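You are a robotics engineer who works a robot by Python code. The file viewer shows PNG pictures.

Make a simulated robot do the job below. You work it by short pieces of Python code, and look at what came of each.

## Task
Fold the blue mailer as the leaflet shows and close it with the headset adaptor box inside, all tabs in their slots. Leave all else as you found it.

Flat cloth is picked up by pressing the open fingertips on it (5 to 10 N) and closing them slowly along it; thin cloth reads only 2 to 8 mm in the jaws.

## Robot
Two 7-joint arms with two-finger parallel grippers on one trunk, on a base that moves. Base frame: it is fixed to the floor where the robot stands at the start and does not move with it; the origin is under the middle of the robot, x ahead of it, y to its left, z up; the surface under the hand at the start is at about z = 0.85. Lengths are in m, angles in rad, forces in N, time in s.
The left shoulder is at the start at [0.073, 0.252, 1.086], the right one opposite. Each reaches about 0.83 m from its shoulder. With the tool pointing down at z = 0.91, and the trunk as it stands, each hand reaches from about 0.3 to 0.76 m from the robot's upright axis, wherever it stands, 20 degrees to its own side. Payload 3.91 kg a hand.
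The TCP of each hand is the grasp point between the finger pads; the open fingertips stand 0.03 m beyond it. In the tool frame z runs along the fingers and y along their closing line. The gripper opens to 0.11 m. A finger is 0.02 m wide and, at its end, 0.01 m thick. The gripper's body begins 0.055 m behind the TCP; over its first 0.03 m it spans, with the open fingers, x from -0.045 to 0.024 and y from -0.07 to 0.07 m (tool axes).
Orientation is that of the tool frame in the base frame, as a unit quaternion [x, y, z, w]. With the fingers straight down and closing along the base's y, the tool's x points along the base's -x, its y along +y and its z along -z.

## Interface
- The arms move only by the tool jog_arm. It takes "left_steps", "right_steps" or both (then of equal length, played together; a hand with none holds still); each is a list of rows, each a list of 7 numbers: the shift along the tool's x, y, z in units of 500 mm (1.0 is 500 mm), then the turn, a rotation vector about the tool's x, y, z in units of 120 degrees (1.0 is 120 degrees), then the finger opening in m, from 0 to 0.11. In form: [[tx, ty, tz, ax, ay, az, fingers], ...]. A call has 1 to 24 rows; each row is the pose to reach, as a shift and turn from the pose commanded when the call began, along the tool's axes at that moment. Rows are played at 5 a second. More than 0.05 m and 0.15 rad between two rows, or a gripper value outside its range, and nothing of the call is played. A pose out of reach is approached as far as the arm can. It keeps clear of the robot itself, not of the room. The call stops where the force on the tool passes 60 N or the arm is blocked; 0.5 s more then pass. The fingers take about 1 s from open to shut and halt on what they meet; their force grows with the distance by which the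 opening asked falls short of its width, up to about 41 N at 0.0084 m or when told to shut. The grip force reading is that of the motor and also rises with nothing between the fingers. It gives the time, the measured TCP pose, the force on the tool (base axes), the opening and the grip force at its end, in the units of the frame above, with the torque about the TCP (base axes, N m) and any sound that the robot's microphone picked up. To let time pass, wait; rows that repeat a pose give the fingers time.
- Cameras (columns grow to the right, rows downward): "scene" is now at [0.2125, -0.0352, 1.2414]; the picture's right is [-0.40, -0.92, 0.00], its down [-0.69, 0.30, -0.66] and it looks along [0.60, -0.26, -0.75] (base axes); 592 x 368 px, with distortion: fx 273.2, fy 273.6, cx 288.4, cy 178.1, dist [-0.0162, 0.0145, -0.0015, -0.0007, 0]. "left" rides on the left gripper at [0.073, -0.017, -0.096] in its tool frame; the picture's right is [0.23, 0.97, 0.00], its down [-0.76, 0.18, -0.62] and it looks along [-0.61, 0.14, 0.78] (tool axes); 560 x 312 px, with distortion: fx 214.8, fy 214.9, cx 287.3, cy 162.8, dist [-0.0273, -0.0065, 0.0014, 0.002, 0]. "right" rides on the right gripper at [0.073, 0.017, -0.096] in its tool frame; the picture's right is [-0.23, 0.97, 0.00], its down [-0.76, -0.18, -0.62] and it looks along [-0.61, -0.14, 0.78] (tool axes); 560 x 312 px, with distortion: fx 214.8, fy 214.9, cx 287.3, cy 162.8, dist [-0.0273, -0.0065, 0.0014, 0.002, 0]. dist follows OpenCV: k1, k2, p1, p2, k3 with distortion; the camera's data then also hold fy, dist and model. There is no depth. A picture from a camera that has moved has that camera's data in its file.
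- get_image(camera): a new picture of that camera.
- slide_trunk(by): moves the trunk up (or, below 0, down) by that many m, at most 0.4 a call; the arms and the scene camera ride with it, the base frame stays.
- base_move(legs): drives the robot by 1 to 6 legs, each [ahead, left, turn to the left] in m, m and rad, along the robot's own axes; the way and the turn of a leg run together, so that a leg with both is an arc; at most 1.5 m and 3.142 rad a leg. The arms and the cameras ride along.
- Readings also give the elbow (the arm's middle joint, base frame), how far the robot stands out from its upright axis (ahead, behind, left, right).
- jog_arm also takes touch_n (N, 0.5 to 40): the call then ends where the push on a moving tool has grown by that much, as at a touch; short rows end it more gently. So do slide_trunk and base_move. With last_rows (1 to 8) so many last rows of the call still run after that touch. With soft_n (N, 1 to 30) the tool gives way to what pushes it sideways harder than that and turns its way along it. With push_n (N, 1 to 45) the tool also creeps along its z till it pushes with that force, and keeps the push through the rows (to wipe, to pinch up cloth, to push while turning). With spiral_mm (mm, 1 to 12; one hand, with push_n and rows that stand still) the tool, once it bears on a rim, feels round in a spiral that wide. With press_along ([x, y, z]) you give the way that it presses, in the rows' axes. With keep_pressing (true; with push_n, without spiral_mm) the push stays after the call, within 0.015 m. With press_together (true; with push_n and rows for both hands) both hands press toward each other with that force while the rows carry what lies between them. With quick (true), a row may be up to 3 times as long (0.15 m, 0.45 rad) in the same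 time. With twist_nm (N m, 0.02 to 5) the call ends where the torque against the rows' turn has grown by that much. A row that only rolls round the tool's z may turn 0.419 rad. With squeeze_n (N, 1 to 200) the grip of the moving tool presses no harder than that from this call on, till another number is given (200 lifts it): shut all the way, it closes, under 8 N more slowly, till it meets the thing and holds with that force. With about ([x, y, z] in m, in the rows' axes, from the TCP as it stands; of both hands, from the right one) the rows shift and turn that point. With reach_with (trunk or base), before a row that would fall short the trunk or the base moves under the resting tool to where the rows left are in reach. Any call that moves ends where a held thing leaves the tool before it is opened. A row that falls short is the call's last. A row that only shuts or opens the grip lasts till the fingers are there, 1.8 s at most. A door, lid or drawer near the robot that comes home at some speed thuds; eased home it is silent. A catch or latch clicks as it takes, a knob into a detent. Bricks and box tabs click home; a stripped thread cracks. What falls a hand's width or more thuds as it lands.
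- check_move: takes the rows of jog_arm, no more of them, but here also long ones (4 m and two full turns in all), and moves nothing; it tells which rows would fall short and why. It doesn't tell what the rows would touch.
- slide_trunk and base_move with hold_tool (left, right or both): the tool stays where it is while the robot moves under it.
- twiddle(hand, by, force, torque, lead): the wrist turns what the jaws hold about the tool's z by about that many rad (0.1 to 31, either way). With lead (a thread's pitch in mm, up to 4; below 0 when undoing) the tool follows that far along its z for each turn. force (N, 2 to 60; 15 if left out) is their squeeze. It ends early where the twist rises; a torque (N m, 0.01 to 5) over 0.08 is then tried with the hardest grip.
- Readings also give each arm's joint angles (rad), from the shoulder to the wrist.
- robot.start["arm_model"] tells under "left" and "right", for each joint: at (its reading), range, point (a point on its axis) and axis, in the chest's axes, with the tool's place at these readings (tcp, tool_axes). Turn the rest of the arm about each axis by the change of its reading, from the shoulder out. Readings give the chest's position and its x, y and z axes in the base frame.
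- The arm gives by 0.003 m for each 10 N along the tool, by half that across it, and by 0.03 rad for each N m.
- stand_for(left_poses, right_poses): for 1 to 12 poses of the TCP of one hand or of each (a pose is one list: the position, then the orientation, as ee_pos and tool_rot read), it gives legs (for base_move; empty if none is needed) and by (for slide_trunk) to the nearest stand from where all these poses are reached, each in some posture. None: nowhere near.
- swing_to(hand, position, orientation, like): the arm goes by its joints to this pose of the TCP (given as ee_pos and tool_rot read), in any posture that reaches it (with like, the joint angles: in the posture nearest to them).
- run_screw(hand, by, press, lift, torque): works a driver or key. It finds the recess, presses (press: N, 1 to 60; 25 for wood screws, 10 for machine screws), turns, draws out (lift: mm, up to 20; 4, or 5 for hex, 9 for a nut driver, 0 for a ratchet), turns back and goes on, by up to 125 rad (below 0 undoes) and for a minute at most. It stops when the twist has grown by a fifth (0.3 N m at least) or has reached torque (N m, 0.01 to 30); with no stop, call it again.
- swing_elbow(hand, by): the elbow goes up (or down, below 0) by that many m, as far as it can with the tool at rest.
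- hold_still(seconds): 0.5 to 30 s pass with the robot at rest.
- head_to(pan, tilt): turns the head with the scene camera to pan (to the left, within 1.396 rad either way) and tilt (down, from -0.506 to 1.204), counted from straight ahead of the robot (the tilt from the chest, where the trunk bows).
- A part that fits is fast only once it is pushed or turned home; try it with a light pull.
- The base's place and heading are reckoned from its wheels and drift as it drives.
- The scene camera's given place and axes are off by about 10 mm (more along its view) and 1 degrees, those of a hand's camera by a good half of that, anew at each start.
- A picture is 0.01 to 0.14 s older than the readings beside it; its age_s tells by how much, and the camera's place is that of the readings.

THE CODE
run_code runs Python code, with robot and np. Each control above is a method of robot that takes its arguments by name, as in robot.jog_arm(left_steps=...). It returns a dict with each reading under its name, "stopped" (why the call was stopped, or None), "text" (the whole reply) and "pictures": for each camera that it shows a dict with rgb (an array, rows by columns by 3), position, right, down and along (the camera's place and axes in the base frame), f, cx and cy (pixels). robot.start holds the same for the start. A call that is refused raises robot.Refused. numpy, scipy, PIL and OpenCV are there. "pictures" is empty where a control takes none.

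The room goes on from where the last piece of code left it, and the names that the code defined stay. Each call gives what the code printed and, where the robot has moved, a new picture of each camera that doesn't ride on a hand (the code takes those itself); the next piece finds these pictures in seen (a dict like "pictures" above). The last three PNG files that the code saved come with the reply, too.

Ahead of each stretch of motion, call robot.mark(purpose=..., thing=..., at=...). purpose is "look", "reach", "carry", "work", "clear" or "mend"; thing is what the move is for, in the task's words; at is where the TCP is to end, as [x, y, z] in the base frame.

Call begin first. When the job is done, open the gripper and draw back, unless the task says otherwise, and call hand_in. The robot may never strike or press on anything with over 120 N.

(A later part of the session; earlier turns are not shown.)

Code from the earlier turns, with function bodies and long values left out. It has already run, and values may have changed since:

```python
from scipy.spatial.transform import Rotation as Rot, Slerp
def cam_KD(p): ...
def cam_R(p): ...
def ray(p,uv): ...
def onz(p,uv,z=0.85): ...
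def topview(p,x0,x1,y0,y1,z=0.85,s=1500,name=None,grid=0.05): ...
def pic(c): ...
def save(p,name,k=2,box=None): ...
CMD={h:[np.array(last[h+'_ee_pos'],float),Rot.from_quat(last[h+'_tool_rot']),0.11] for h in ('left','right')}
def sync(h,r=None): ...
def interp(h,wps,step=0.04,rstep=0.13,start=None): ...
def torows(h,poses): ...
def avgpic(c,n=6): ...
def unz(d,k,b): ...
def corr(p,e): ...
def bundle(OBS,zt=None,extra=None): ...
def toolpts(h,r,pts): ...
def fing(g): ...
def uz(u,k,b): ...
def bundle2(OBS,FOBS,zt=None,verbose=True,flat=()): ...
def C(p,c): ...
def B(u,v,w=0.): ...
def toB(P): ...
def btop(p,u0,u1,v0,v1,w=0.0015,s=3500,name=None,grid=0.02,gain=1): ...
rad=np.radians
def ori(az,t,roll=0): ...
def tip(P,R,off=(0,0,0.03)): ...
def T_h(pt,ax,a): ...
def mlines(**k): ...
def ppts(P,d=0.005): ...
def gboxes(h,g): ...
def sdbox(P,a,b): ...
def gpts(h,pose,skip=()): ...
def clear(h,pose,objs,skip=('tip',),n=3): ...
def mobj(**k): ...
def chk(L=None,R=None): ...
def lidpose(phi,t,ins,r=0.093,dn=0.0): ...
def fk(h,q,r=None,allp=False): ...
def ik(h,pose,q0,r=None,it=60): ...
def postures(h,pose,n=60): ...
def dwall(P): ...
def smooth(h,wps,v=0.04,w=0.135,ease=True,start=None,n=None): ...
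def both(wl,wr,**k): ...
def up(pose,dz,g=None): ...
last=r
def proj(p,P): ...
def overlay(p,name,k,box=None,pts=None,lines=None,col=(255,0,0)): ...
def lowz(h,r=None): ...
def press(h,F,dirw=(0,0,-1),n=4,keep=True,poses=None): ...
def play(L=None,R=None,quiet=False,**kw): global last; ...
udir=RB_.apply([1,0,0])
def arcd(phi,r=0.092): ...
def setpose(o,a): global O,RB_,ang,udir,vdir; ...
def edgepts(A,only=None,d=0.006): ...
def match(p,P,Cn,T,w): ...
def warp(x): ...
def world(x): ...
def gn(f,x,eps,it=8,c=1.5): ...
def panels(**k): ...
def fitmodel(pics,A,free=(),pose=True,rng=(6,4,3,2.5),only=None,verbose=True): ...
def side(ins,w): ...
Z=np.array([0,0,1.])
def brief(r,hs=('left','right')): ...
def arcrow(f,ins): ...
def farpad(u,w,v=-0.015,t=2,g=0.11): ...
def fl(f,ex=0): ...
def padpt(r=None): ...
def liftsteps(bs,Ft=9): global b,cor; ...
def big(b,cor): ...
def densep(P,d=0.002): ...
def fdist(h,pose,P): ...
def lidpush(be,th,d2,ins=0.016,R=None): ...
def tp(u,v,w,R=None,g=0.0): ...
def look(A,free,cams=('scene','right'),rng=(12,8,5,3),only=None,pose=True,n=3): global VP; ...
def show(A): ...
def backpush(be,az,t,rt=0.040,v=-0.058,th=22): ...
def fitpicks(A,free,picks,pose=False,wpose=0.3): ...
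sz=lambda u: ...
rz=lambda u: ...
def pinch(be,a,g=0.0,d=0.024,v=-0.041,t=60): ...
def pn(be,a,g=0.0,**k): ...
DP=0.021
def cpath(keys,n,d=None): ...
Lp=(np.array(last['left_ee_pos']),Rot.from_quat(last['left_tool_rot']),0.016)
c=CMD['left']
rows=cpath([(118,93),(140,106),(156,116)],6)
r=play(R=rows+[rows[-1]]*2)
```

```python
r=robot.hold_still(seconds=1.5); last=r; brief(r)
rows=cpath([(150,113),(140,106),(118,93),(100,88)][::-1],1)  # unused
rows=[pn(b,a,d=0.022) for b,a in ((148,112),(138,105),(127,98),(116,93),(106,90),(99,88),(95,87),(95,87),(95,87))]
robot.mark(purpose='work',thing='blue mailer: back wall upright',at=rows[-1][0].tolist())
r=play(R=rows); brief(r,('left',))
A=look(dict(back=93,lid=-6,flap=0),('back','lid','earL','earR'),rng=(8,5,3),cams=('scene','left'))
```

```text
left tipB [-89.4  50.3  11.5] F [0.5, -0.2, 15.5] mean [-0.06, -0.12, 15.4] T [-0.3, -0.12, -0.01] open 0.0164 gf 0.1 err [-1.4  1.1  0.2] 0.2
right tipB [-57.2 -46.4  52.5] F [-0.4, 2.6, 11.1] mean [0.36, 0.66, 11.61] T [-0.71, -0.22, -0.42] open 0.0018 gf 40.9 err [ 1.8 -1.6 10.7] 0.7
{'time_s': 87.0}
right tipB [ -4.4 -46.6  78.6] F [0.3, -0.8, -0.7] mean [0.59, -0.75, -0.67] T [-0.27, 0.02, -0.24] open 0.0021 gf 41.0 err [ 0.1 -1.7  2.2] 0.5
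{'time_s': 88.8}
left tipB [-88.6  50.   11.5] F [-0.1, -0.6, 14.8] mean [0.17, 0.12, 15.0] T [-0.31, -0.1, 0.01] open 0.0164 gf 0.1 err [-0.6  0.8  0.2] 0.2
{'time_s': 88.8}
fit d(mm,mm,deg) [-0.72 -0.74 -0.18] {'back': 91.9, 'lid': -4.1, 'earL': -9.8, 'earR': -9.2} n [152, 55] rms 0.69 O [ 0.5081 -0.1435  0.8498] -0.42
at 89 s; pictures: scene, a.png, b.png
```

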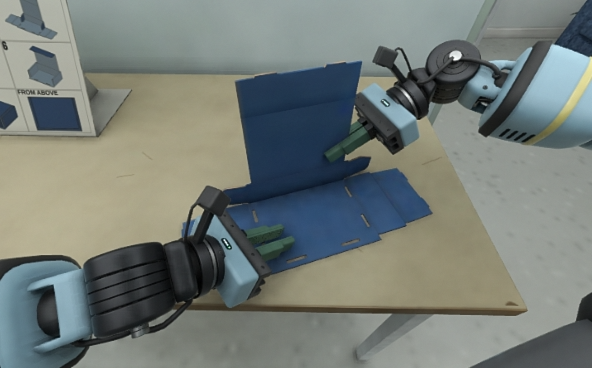

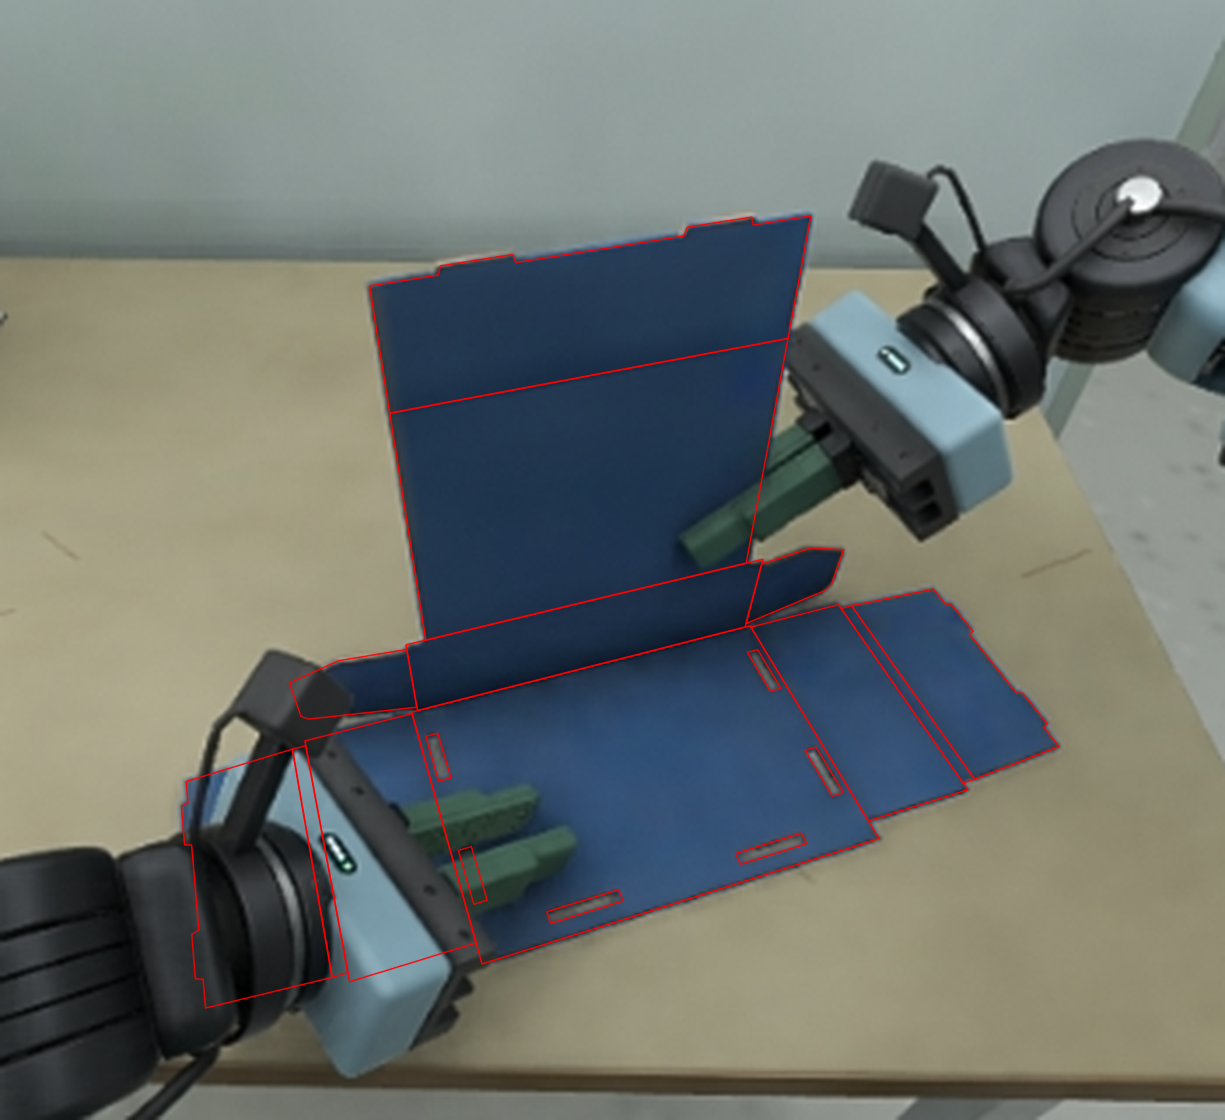

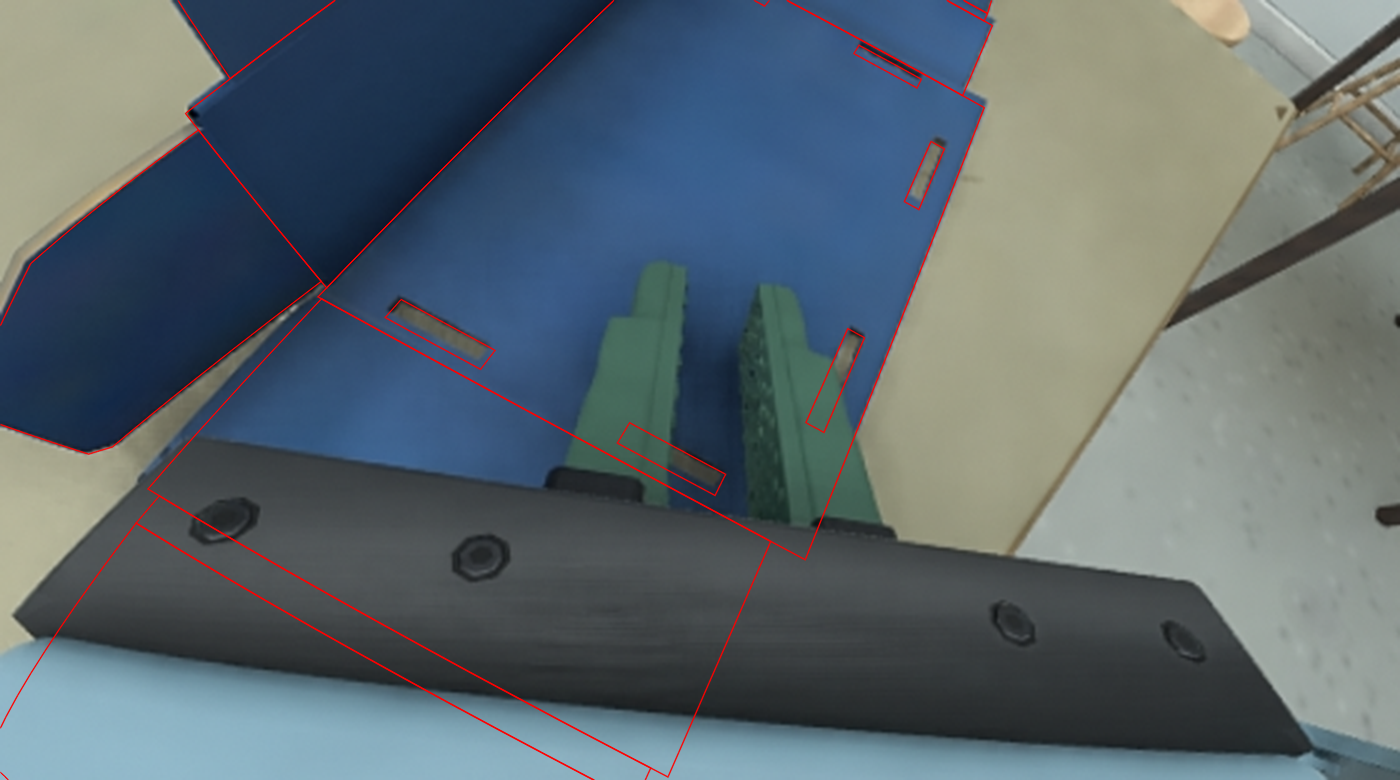

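```python
c=CMD['right']
w1=(c[0]-c[1].apply([0,0,0.004]),c[1],0.028)
wps=[tp(0,-100,92,ori(-88,58),0.028),tp(30,-128,72,ori(-82,52),0.004),tp(34,-130,42,ori(-80,50),0.0)]
rows=[w1]+smooth('right',wps,v=0.02,start=w1)
robot.mark(purpose='reach',thing='blue mailer: right ear',at=rows[-1][0].tolist())
r=play(R=rows); brief(r,('left',))
A=look(dict(back=86,lid=0,flap=0,earL=-9,earR=-9),('back','lid','flap','earL','earR'),rng=(12,8,5,3),cams=('scene','left','right'))
```

```text
right tipB [  34.9 -129.1   43.8] F [0.4, -0.6, 0.0] mean None T [0.0, 0.01, 0.02] open 0.0001 gf 32.0 err [1.  1.  1.8] 0.1
{'time_s': 91.1}
left tipB [-88.1  50.6  11.5] F [1.0, -0.2, 16.0] mean None T [-0.31, -0.09, 0.0] open 0.0164 gf 0.1 err [-0.6  0.9  0.2] 0.2
{'time_s': 91.1}
fit d(mm,mm,deg) [-0.63 -0.06 -0.12] {'back': 80.2, 'lid': -1.4, 'flap': 2.2, 'earL': -10.3, 'earR': -10.3} n [176, 50, 75] rms 1.64 O [ 0.5074 -0.1435  0.8498] -0.54
at 91 s; pictures: scene, a.png, b.png, c.png
```

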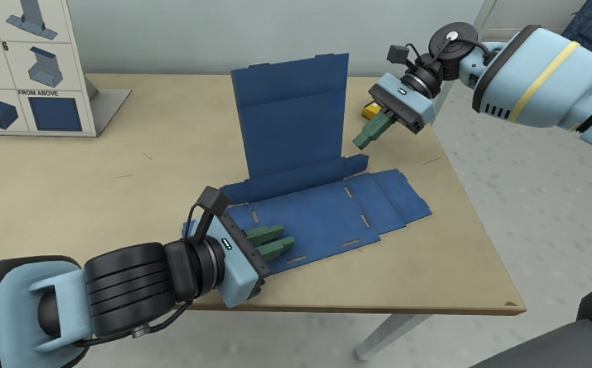

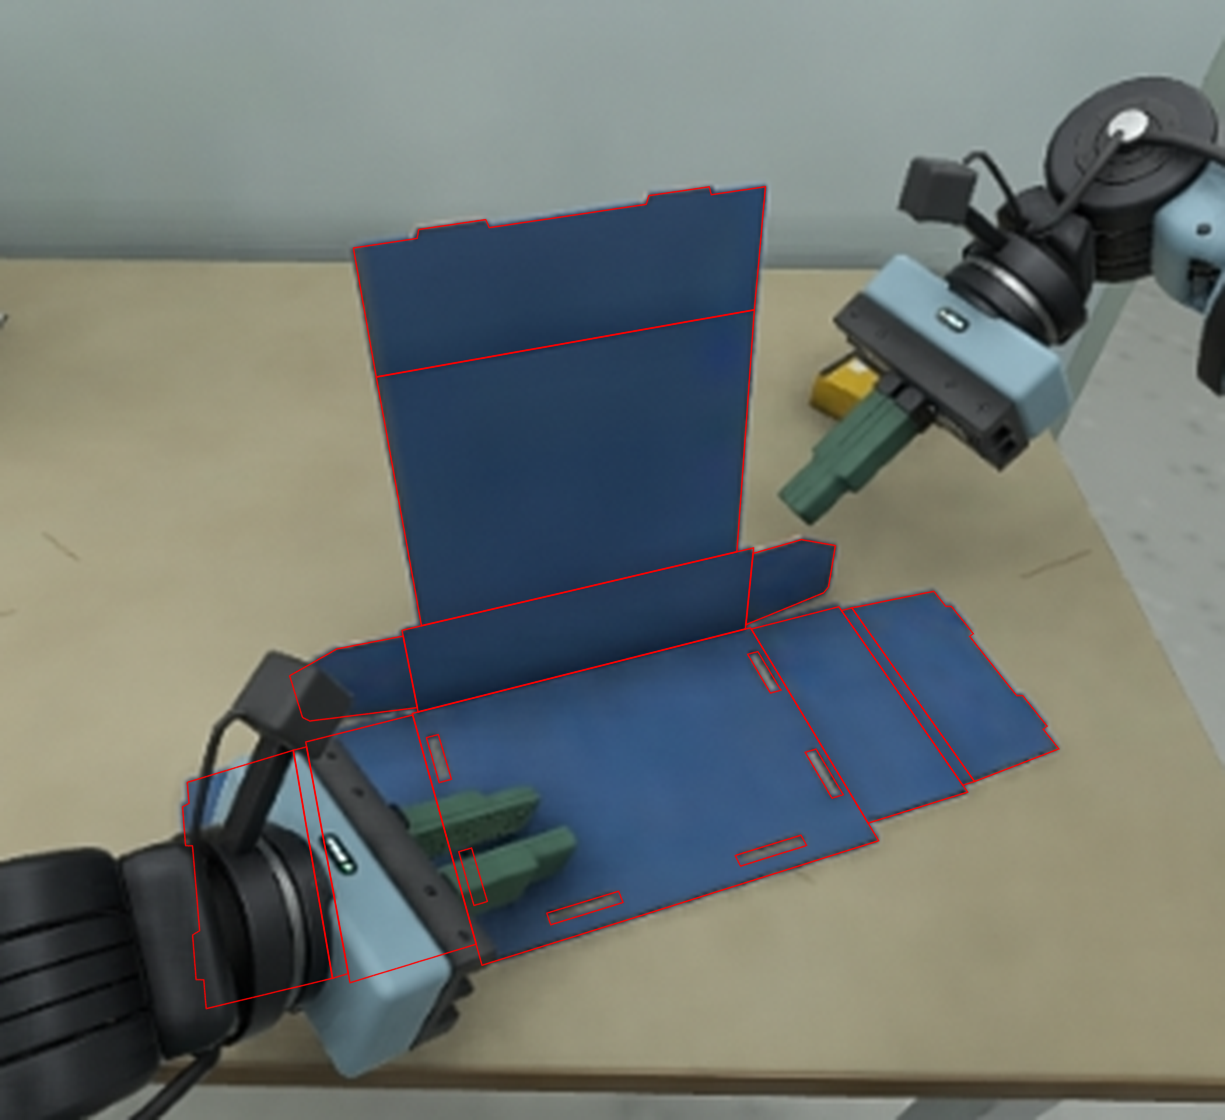

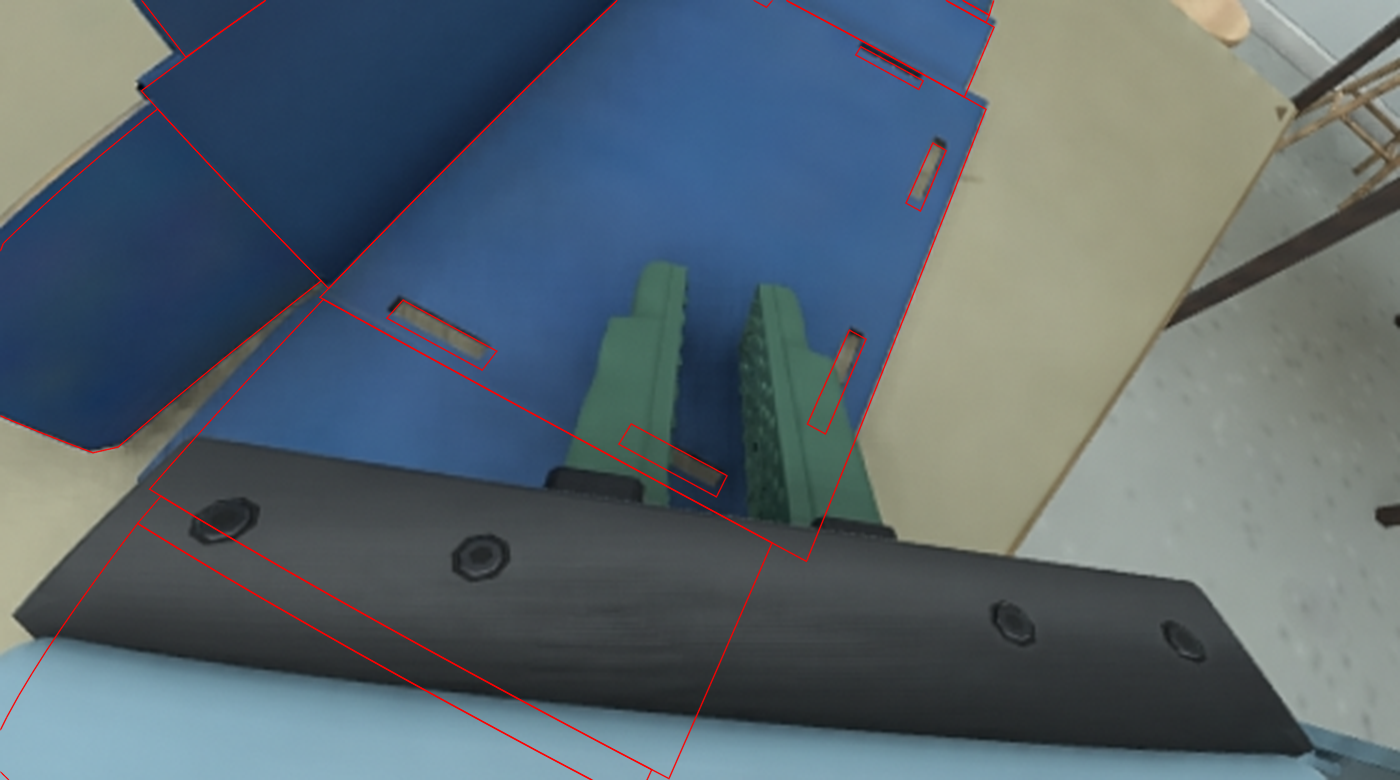

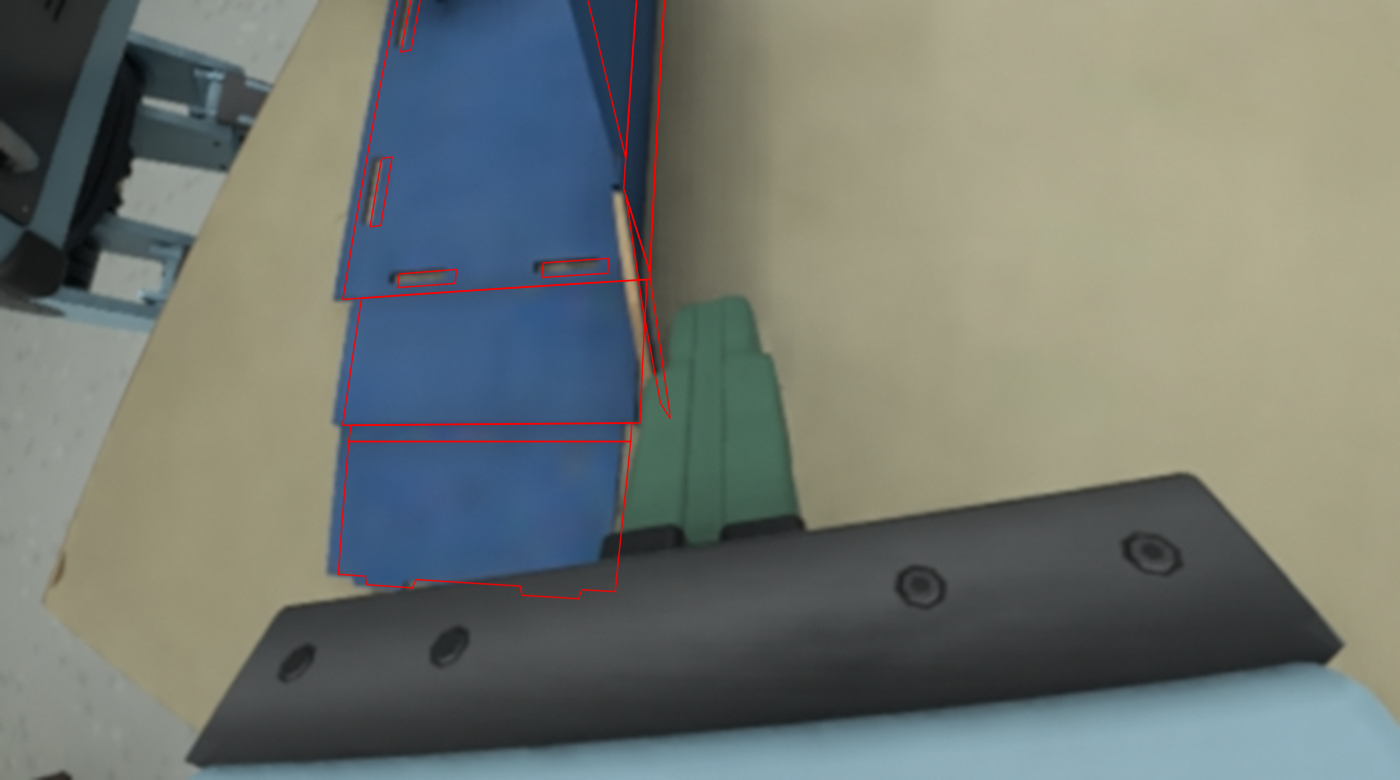

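```python
def earpush(s,ga,az,t,be=82,r=0.041,wc=0.022):
    h='left' if s>0 else 'right'; n_='earL' if s>0 else 'earR'; R=ori(s*az,t)
    e=np.array([-np.sin(rad(ga)),s*np.cos(rad(ga))]); n=np.array([np.cos(rad(ga)),s*np.sin(rad(ga))])
    c=np.array([-0.001+0.025*np.cos(rad(be)),s*0.0905])+r*e; P=densep(panels(back=be,**{n_:ga})[n_])
    for d in np.arange(0.04,-0.01,-0.0005):
        q=c+n*d; pose=(tip(B(q[0],q[1],wc),R),R,0.0)
        if fdist(h,pose,P)<0.0011: break
    return pose
EK=[(-10,80,48,81,0.036),(15,84,47,85,0.037),(40,92,46,86,0.040),(65,100,45,84,0.041),(90,108,45,81,0.041),(115,115,45,78,0.041),(135,120,45,76,0.041),(152,123,45,75,0.041)]
KP=[earpush(-1,*k) for k in EK]
Lp=(np.array(last['left_ee_pos']),Rot.from_quat(last['left_tool_rot']),0.016)
for k,p in zip(EK,KP):
    ob=mobj(back=k[3],earR=k[0],lid=-1)
    print(k[0],(toB(p[0]+p[1].apply([0,0,.03]))*1000).round(0),clear('right',p,{**ob,'L':gpts('left',Lp)},skip=('tip','fin'),n=3),round(fdist('right',p,np.concatenate([ob['lid'],ob['back'],ob['base'],ob['wR']]))*1000))
chk(R=KP)
```

```text
-10 [  27. -123.   22.] [(45, 'any', 'table'), (48, 'body', 'iR'), (49, 'cam', 'flap')] 25
15 [   4. -129.   22.] [(47, 'any', 'table'), (50, 'body', 'iR'), (52, 'cam', 'flap')] 14
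40 [ -15. -129.   22.] [(49, 'any', 'table'), (49, 'body', 'iR'), (52, 'cam', 'flap')] 14
65 [ -30. -119.   22.] [(46, 'cam', 'flap'), (46, 'cam', 'lid'), (49, 'body', 'iR')] 14
90 [ -38. -101.   22.] [(41, 'cam', 'flap'), (41, 'cam', 'lid'), (49, 'body', 'iR')] 14
115 [-36. -80.  22.] [(37, 'cam', 'flap'), (37, 'cam', 'lid'), (49, 'body', 'iR')] 14
135 [-30. -68.  22.] [(35, 'cam', 'flap'), (35, 'cam', 'lid'), (49, 'body', 'iR')] 14
152 [-22. -59.  22.] [(30, 'cam', 'flap'), (30, 'cam', 'lid'), (49, 'body', 'base')] 14
every row is in reach
at 91 s; pictures: scene
```

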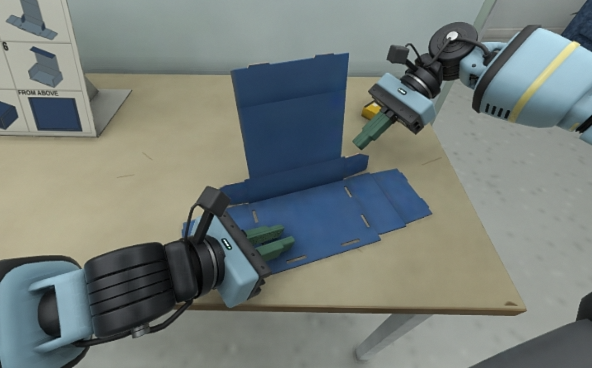

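```python
rows=smooth('right',[(KP[0][0]+udir*0.003,KP[0][1],0.0)]+KP[1:],v=0.014,w=0.08)
robot.mark(purpose='work',thing='blue mailer: fold right ear',at=rows[-1][0].tolist())
r=play(R=rows+[rows[-1]]*2); brief(r,('left',))
A=look(dict(back=76,lid=-1,flap=2,earL=-10,earR=150),('back','lid','flap','earL'),rng=(10,6,4,3),cams=('scene','left','right'))
```

```text
right tipB [-23.1 -57.6  22.7] F [0.6, -0.9, 0.6] mean [-0.15, -0.57, 0.41] T [0.04, 0.03, 0.0] open 0.0001 gf 32.1 err [-0.8  1.1  0.7] 0.3
{'time_s': 94.3}
left tipB [-87.7  50.3  11.6] F [-0.6, -0.4, 16.1] mean [0.25, -0.1, 15.36] T [-0.33, -0.11, 0.03] open 0.0164 gf 0.1 err [-0.7  0.8  0.2] 0.2
{'time_s': 94.3}
fit d(mm,mm,deg) [-0.11  0.43  0.29] {'back': 74.5, 'lid': 1.5, 'flap': -1.9, 'earL': -11.8} n [148, 48, 63] rms 1.04 O [ 0.5073 -0.1431  0.8498] -0.26
at 94 s; pictures: scene, a.png, b.png, c.png
```

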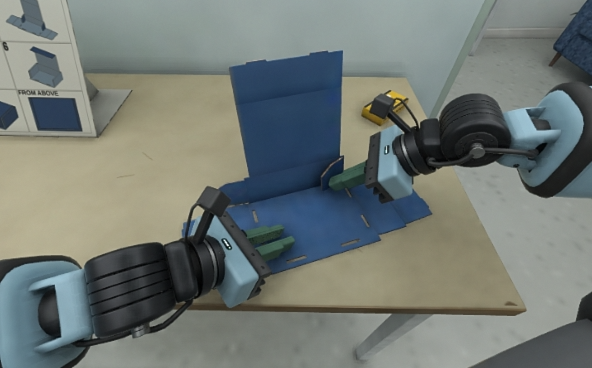

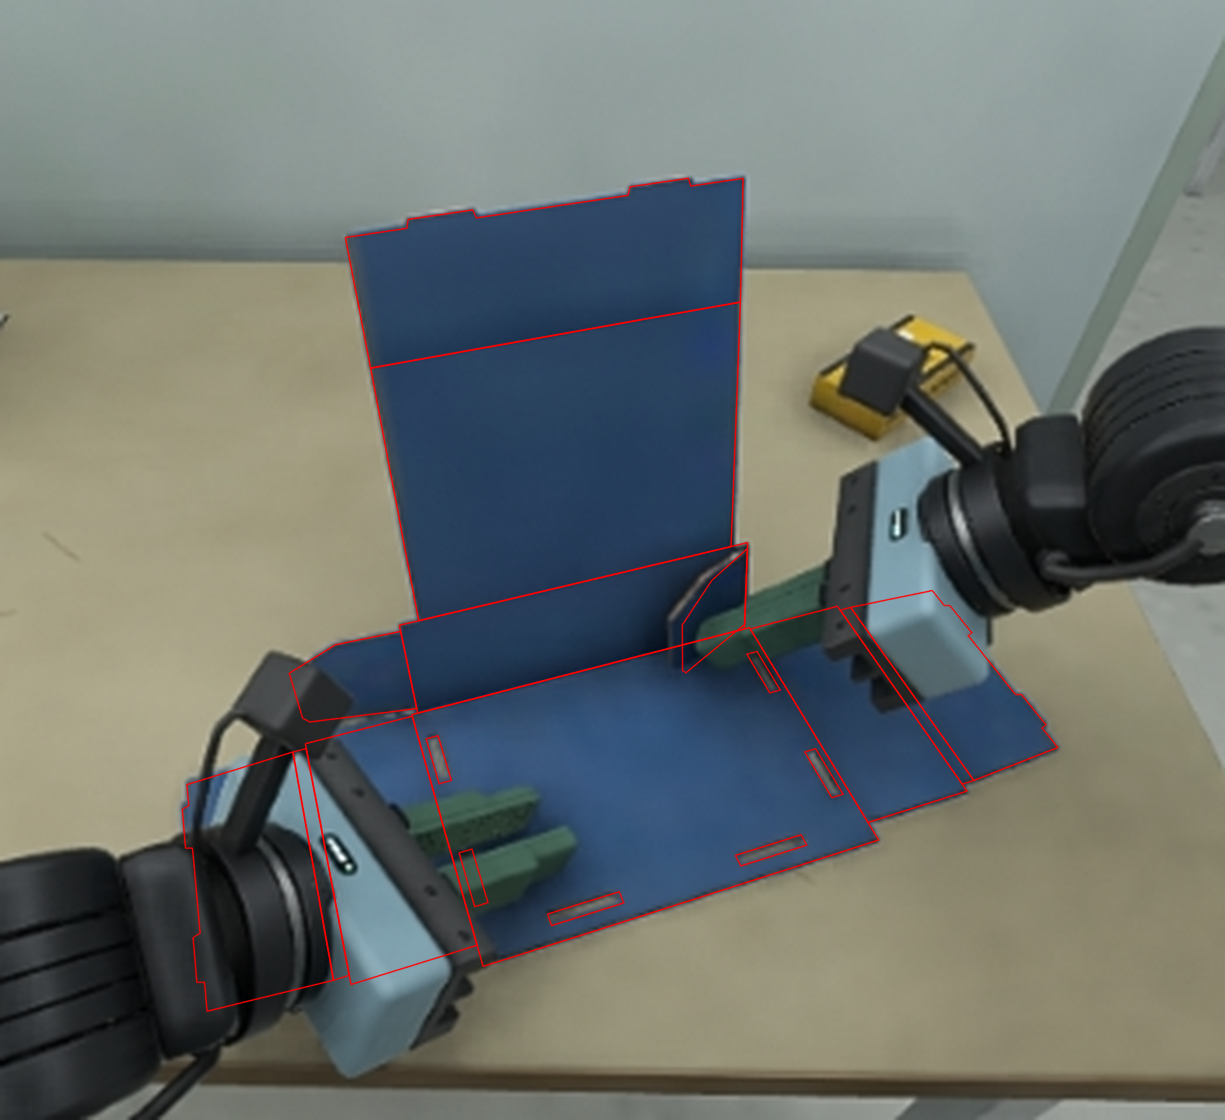

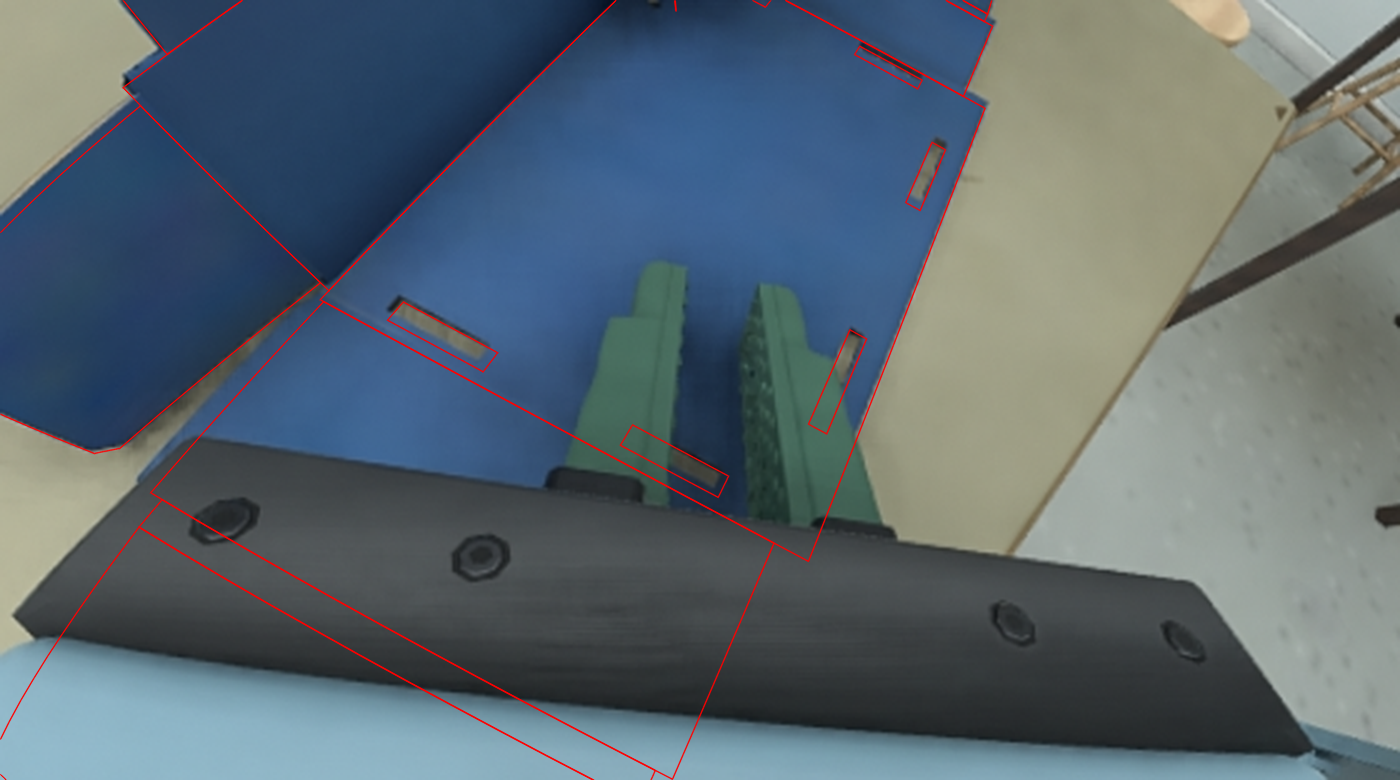

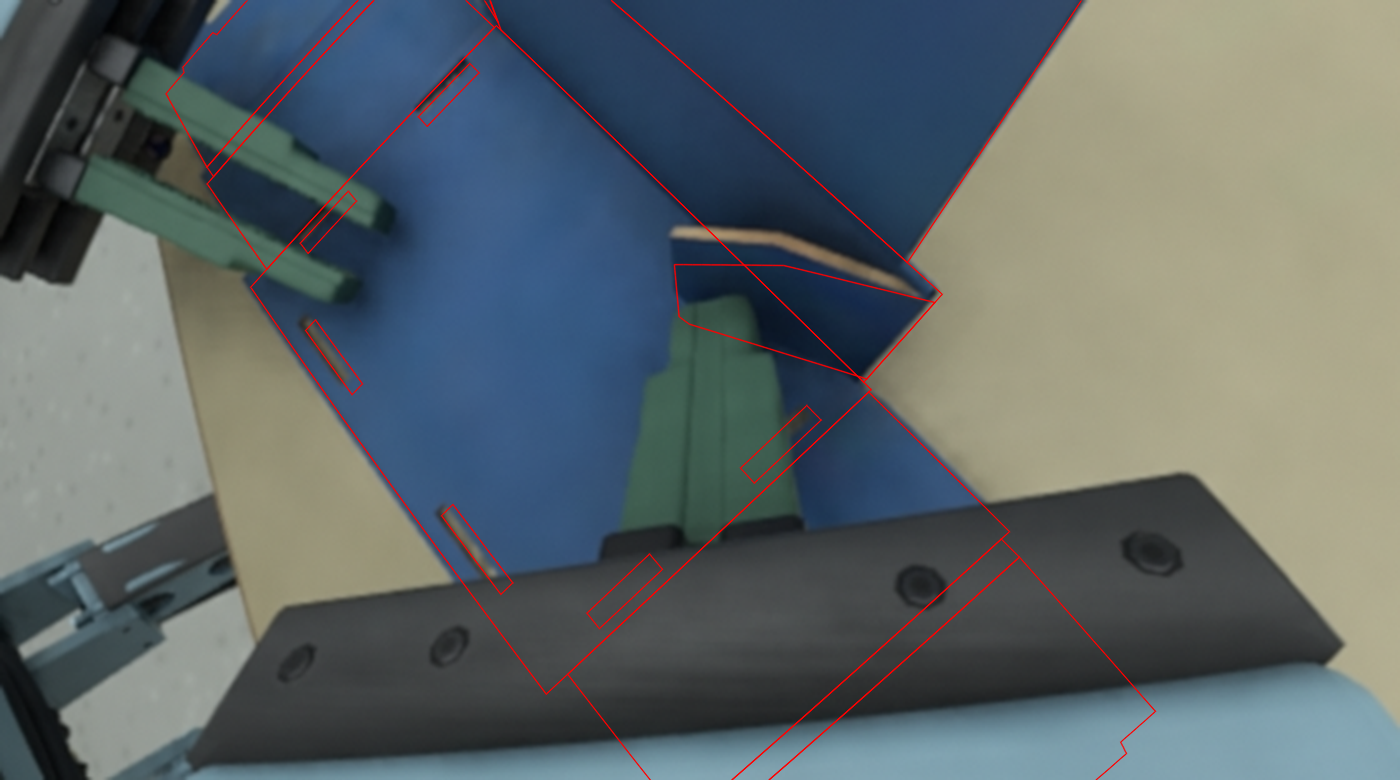

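```python
RHr=ori(-116,56); HOLD_R=(tip(B(-0.090,-0.040,0.002),RHr,(-0.01,0,0.03)),RHr,0.03)
rows=smooth('right',[tp(-55,-58,22,ori(-121,48),0.004),up(HOLD_R,0.007),up(HOLD_R,0.002)],v=0.018,w=0.07)
robot.mark(purpose='reach',thing='blue mailer: hold floor panel down',at=HOLD_R[0].tolist())
r=play(R=rows); print(lowz('right').min())
robot.mark(purpose='work',thing='blue mailer: hold floor panel down',at=HOLD_R[0].tolist())
r=press('right',24,n=3); brief(r,('left',)); print([ (k,v) for k,v in r.items() if 'pressing' in k])
A=look(dict(back=79,lid=-1,flap=2,earL=-10,earR=86),('back','lid','flap','earL'),rng=(10,6,4,3),cams=('scene','right'))
```

```text
right tipB [-87.7 -34.3  13.1] F [-0.4, 0.5, 0.1] mean None T [-0.02, 0.01, 0.0] open 0.03 gf 0.0 err [-0.1  0.7  0.8] 0.0
{'time_s': 96.4}
0.8546408563508574
right tipB [-86.2 -33.4  12. ] F [-0.6, -1.2, 23.2] mean [0.34, -0.51, 14.04] T [0.49, -0.07, -0.01] open 0.03 gf 0.0 err [ 1.1  1.3 -1. ] 1.5
{'time_s': 97.3}
left tipB [-88.7  50.5  12.7] F [0.5, -0.4, 15.6] mean [0.46, -0.4, 15.47] T [-0.31, -0.12, 0.02] open 0.0164 gf 0.0 err [-2.1  0.9  1.4] 0.2
{'time_s': 97.3}
[('left_still pressing with', 16), ('right_still pressing with', 24)]
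fit d(mm,mm,deg) [ 0.78 -0.99  0.16] {'back': 73.4, 'lid': 0.4, 'flap': 2.2, 'earL': -10.7} n [132, 46] rms 1.16 O [ 0.5081 -0.1441  0.8498] -0.1
at 97 s; pictures: scene, a.png, b.png
```

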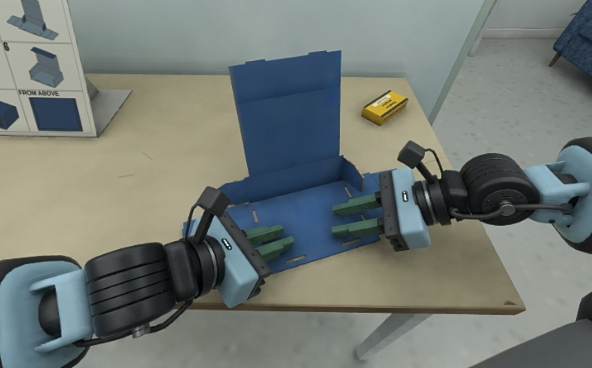

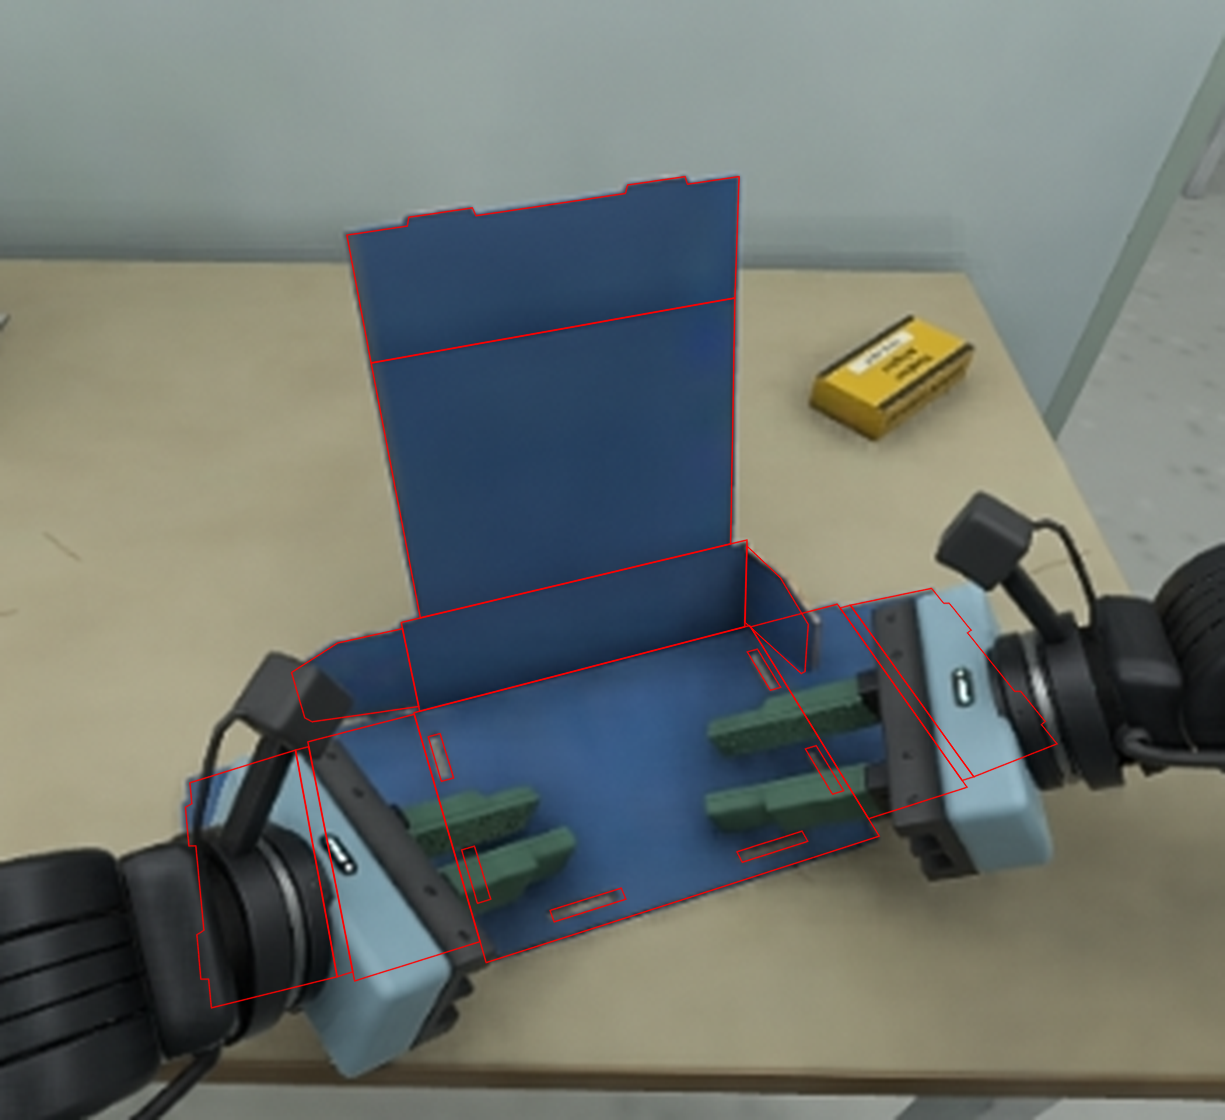

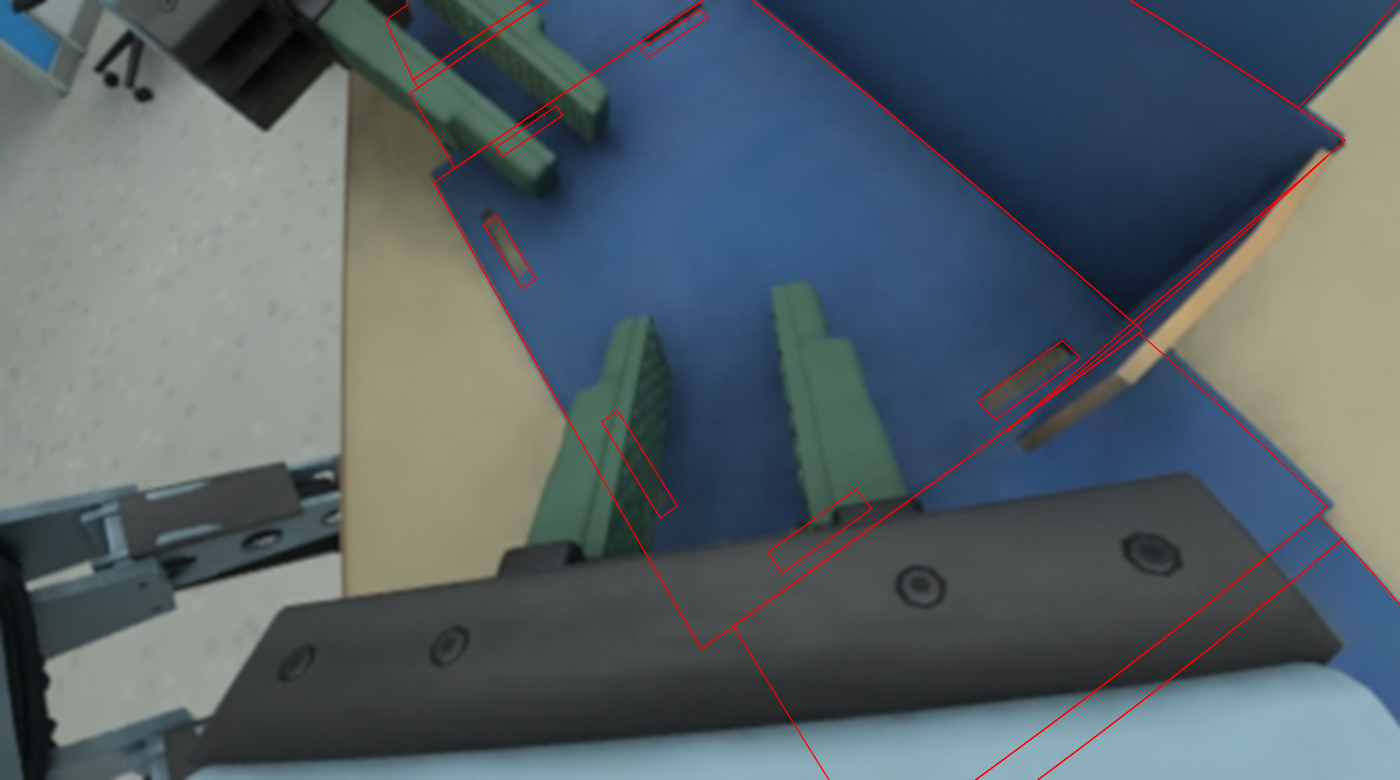

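```python
def showp(A=None): show(A)
sync('left'); CMD['left'][0]=CMD['left'][0]-Z*0.0035; CMD['left'][2]=0.016
EK=[(-10,80,48,75,0.036),(15,84,47,80,0.037),(40,92,46,81,0.040),(65,100,45,79,0.041),(90,108,45,77,0.041),(115,115,45,74,0.041),(135,120,45,73,0.041),(156,123,45,72,0.041)]
KP=[earpush(1,*k) for k in EK]
Rp=(np.array(last['right_ee_pos']),Rot.from_quat(last['right_tool_rot']),0.03)
for k,p in zip(EK,KP):
    ob=mobj(back=k[3],earL=k[0],lid=0)
    print(k[0],(toB(p[0]+p[1].apply([0,0,.03]))*1000).round(0),clear('left',p,{**ob,'R':gpts('right',Rp)},skip=('tip','fin'),n=2),round(fdist('left',p,np.concatenate([ob['lid'],ob['back'],ob['base'],ob['wL']]))*1000))
wps=[tp(-80,66,32,ori(105,58),0.012),tp(-30,135,66,ori(92,53),0.0),tp(22,146,62,ori(83,50),0.0),tp(38,130,38,ori(80,48),0.0)]
rows=smooth('left',wps,v=0.028,w=0.1); ob=mobj(back=74,earL=-10)
print([clear('left',p,{k:ob[k] for k in('earL','back','lid','flap')},skip=(),n=1)[0][0] for p in rows])
chk(L=rows+KP)
robot.mark(purpose='reach',thing='blue mailer: left ear',at=rows[-1][0].tolist())
r=play(L=rows); brief(r,('right',))
A=look(dict(back=74,lid=0,flap=2,earL=-10,earR=79),('back','lid','flap','earL'),rng=(6,4,3),cams=('scene','left'))
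```

```text
-10 [ 30. 123.  22.] [(45, 'any', 'table'), (46, 'cam', 'flap')] 27
15 [  6. 130.  22.] [(47, 'any', 'table'), (50, 'body', 'iL')] 14
40 [-13. 129.  22.] [(49, 'any', 'table'), (49, 'body', 'iL')] 14
65 [-28. 119.  22.] [(48, 'cam', 'flap'), (48, 'cam', 'lid')] 14
90 [-36. 101.  22.] [(46, 'cam', 'flap'), (46, 'cam', 'lid')] 14
115 [-35.  80.  22.] [(45, 'cam', 'flap'), (45, 'cam', 'lid')] 14
135 [-29.  68.  22.] [(41, 'cam', 'flap'), (41, 'cam', 'lid')] 14
156 [-19.  57.  22.] [(34, 'cam', 'flap'), (34, 'cam', 'lid')] 14
[26, 46, 61, 57, 46, 29, 24, 11, 10]
every row is in reach
left tipB [ 39.6 129.9  33.1] F [0.1, -0.8, -0.8] mean None T [-0.01, 0.04, -0.02] open 0.0 gf 28.8 err [ 2.  -0.4 -4.6] 1.2
{'time_s': 100.0}
right tipB [-86.6 -31.6  11.9] F [0.7, 0.3, 23.0] mean None T [0.51, -0.08, 0.01] open 0.0299 gf 0.1 err [ 0.5  0.5 -0.1] 0.3
{'time_s': 100.0}
fit d(mm,mm,deg) [ 0.47  0.6  -0.67] {'back': 75.6, 'lid': -3.2, 'flap': 5.3, 'earL': -6.4} n [179, 65] rms 1.02 O [ 0.5086 -0.1435  0.8498] -0.77
at 100 s; pictures: scene, a.png, b.png
```

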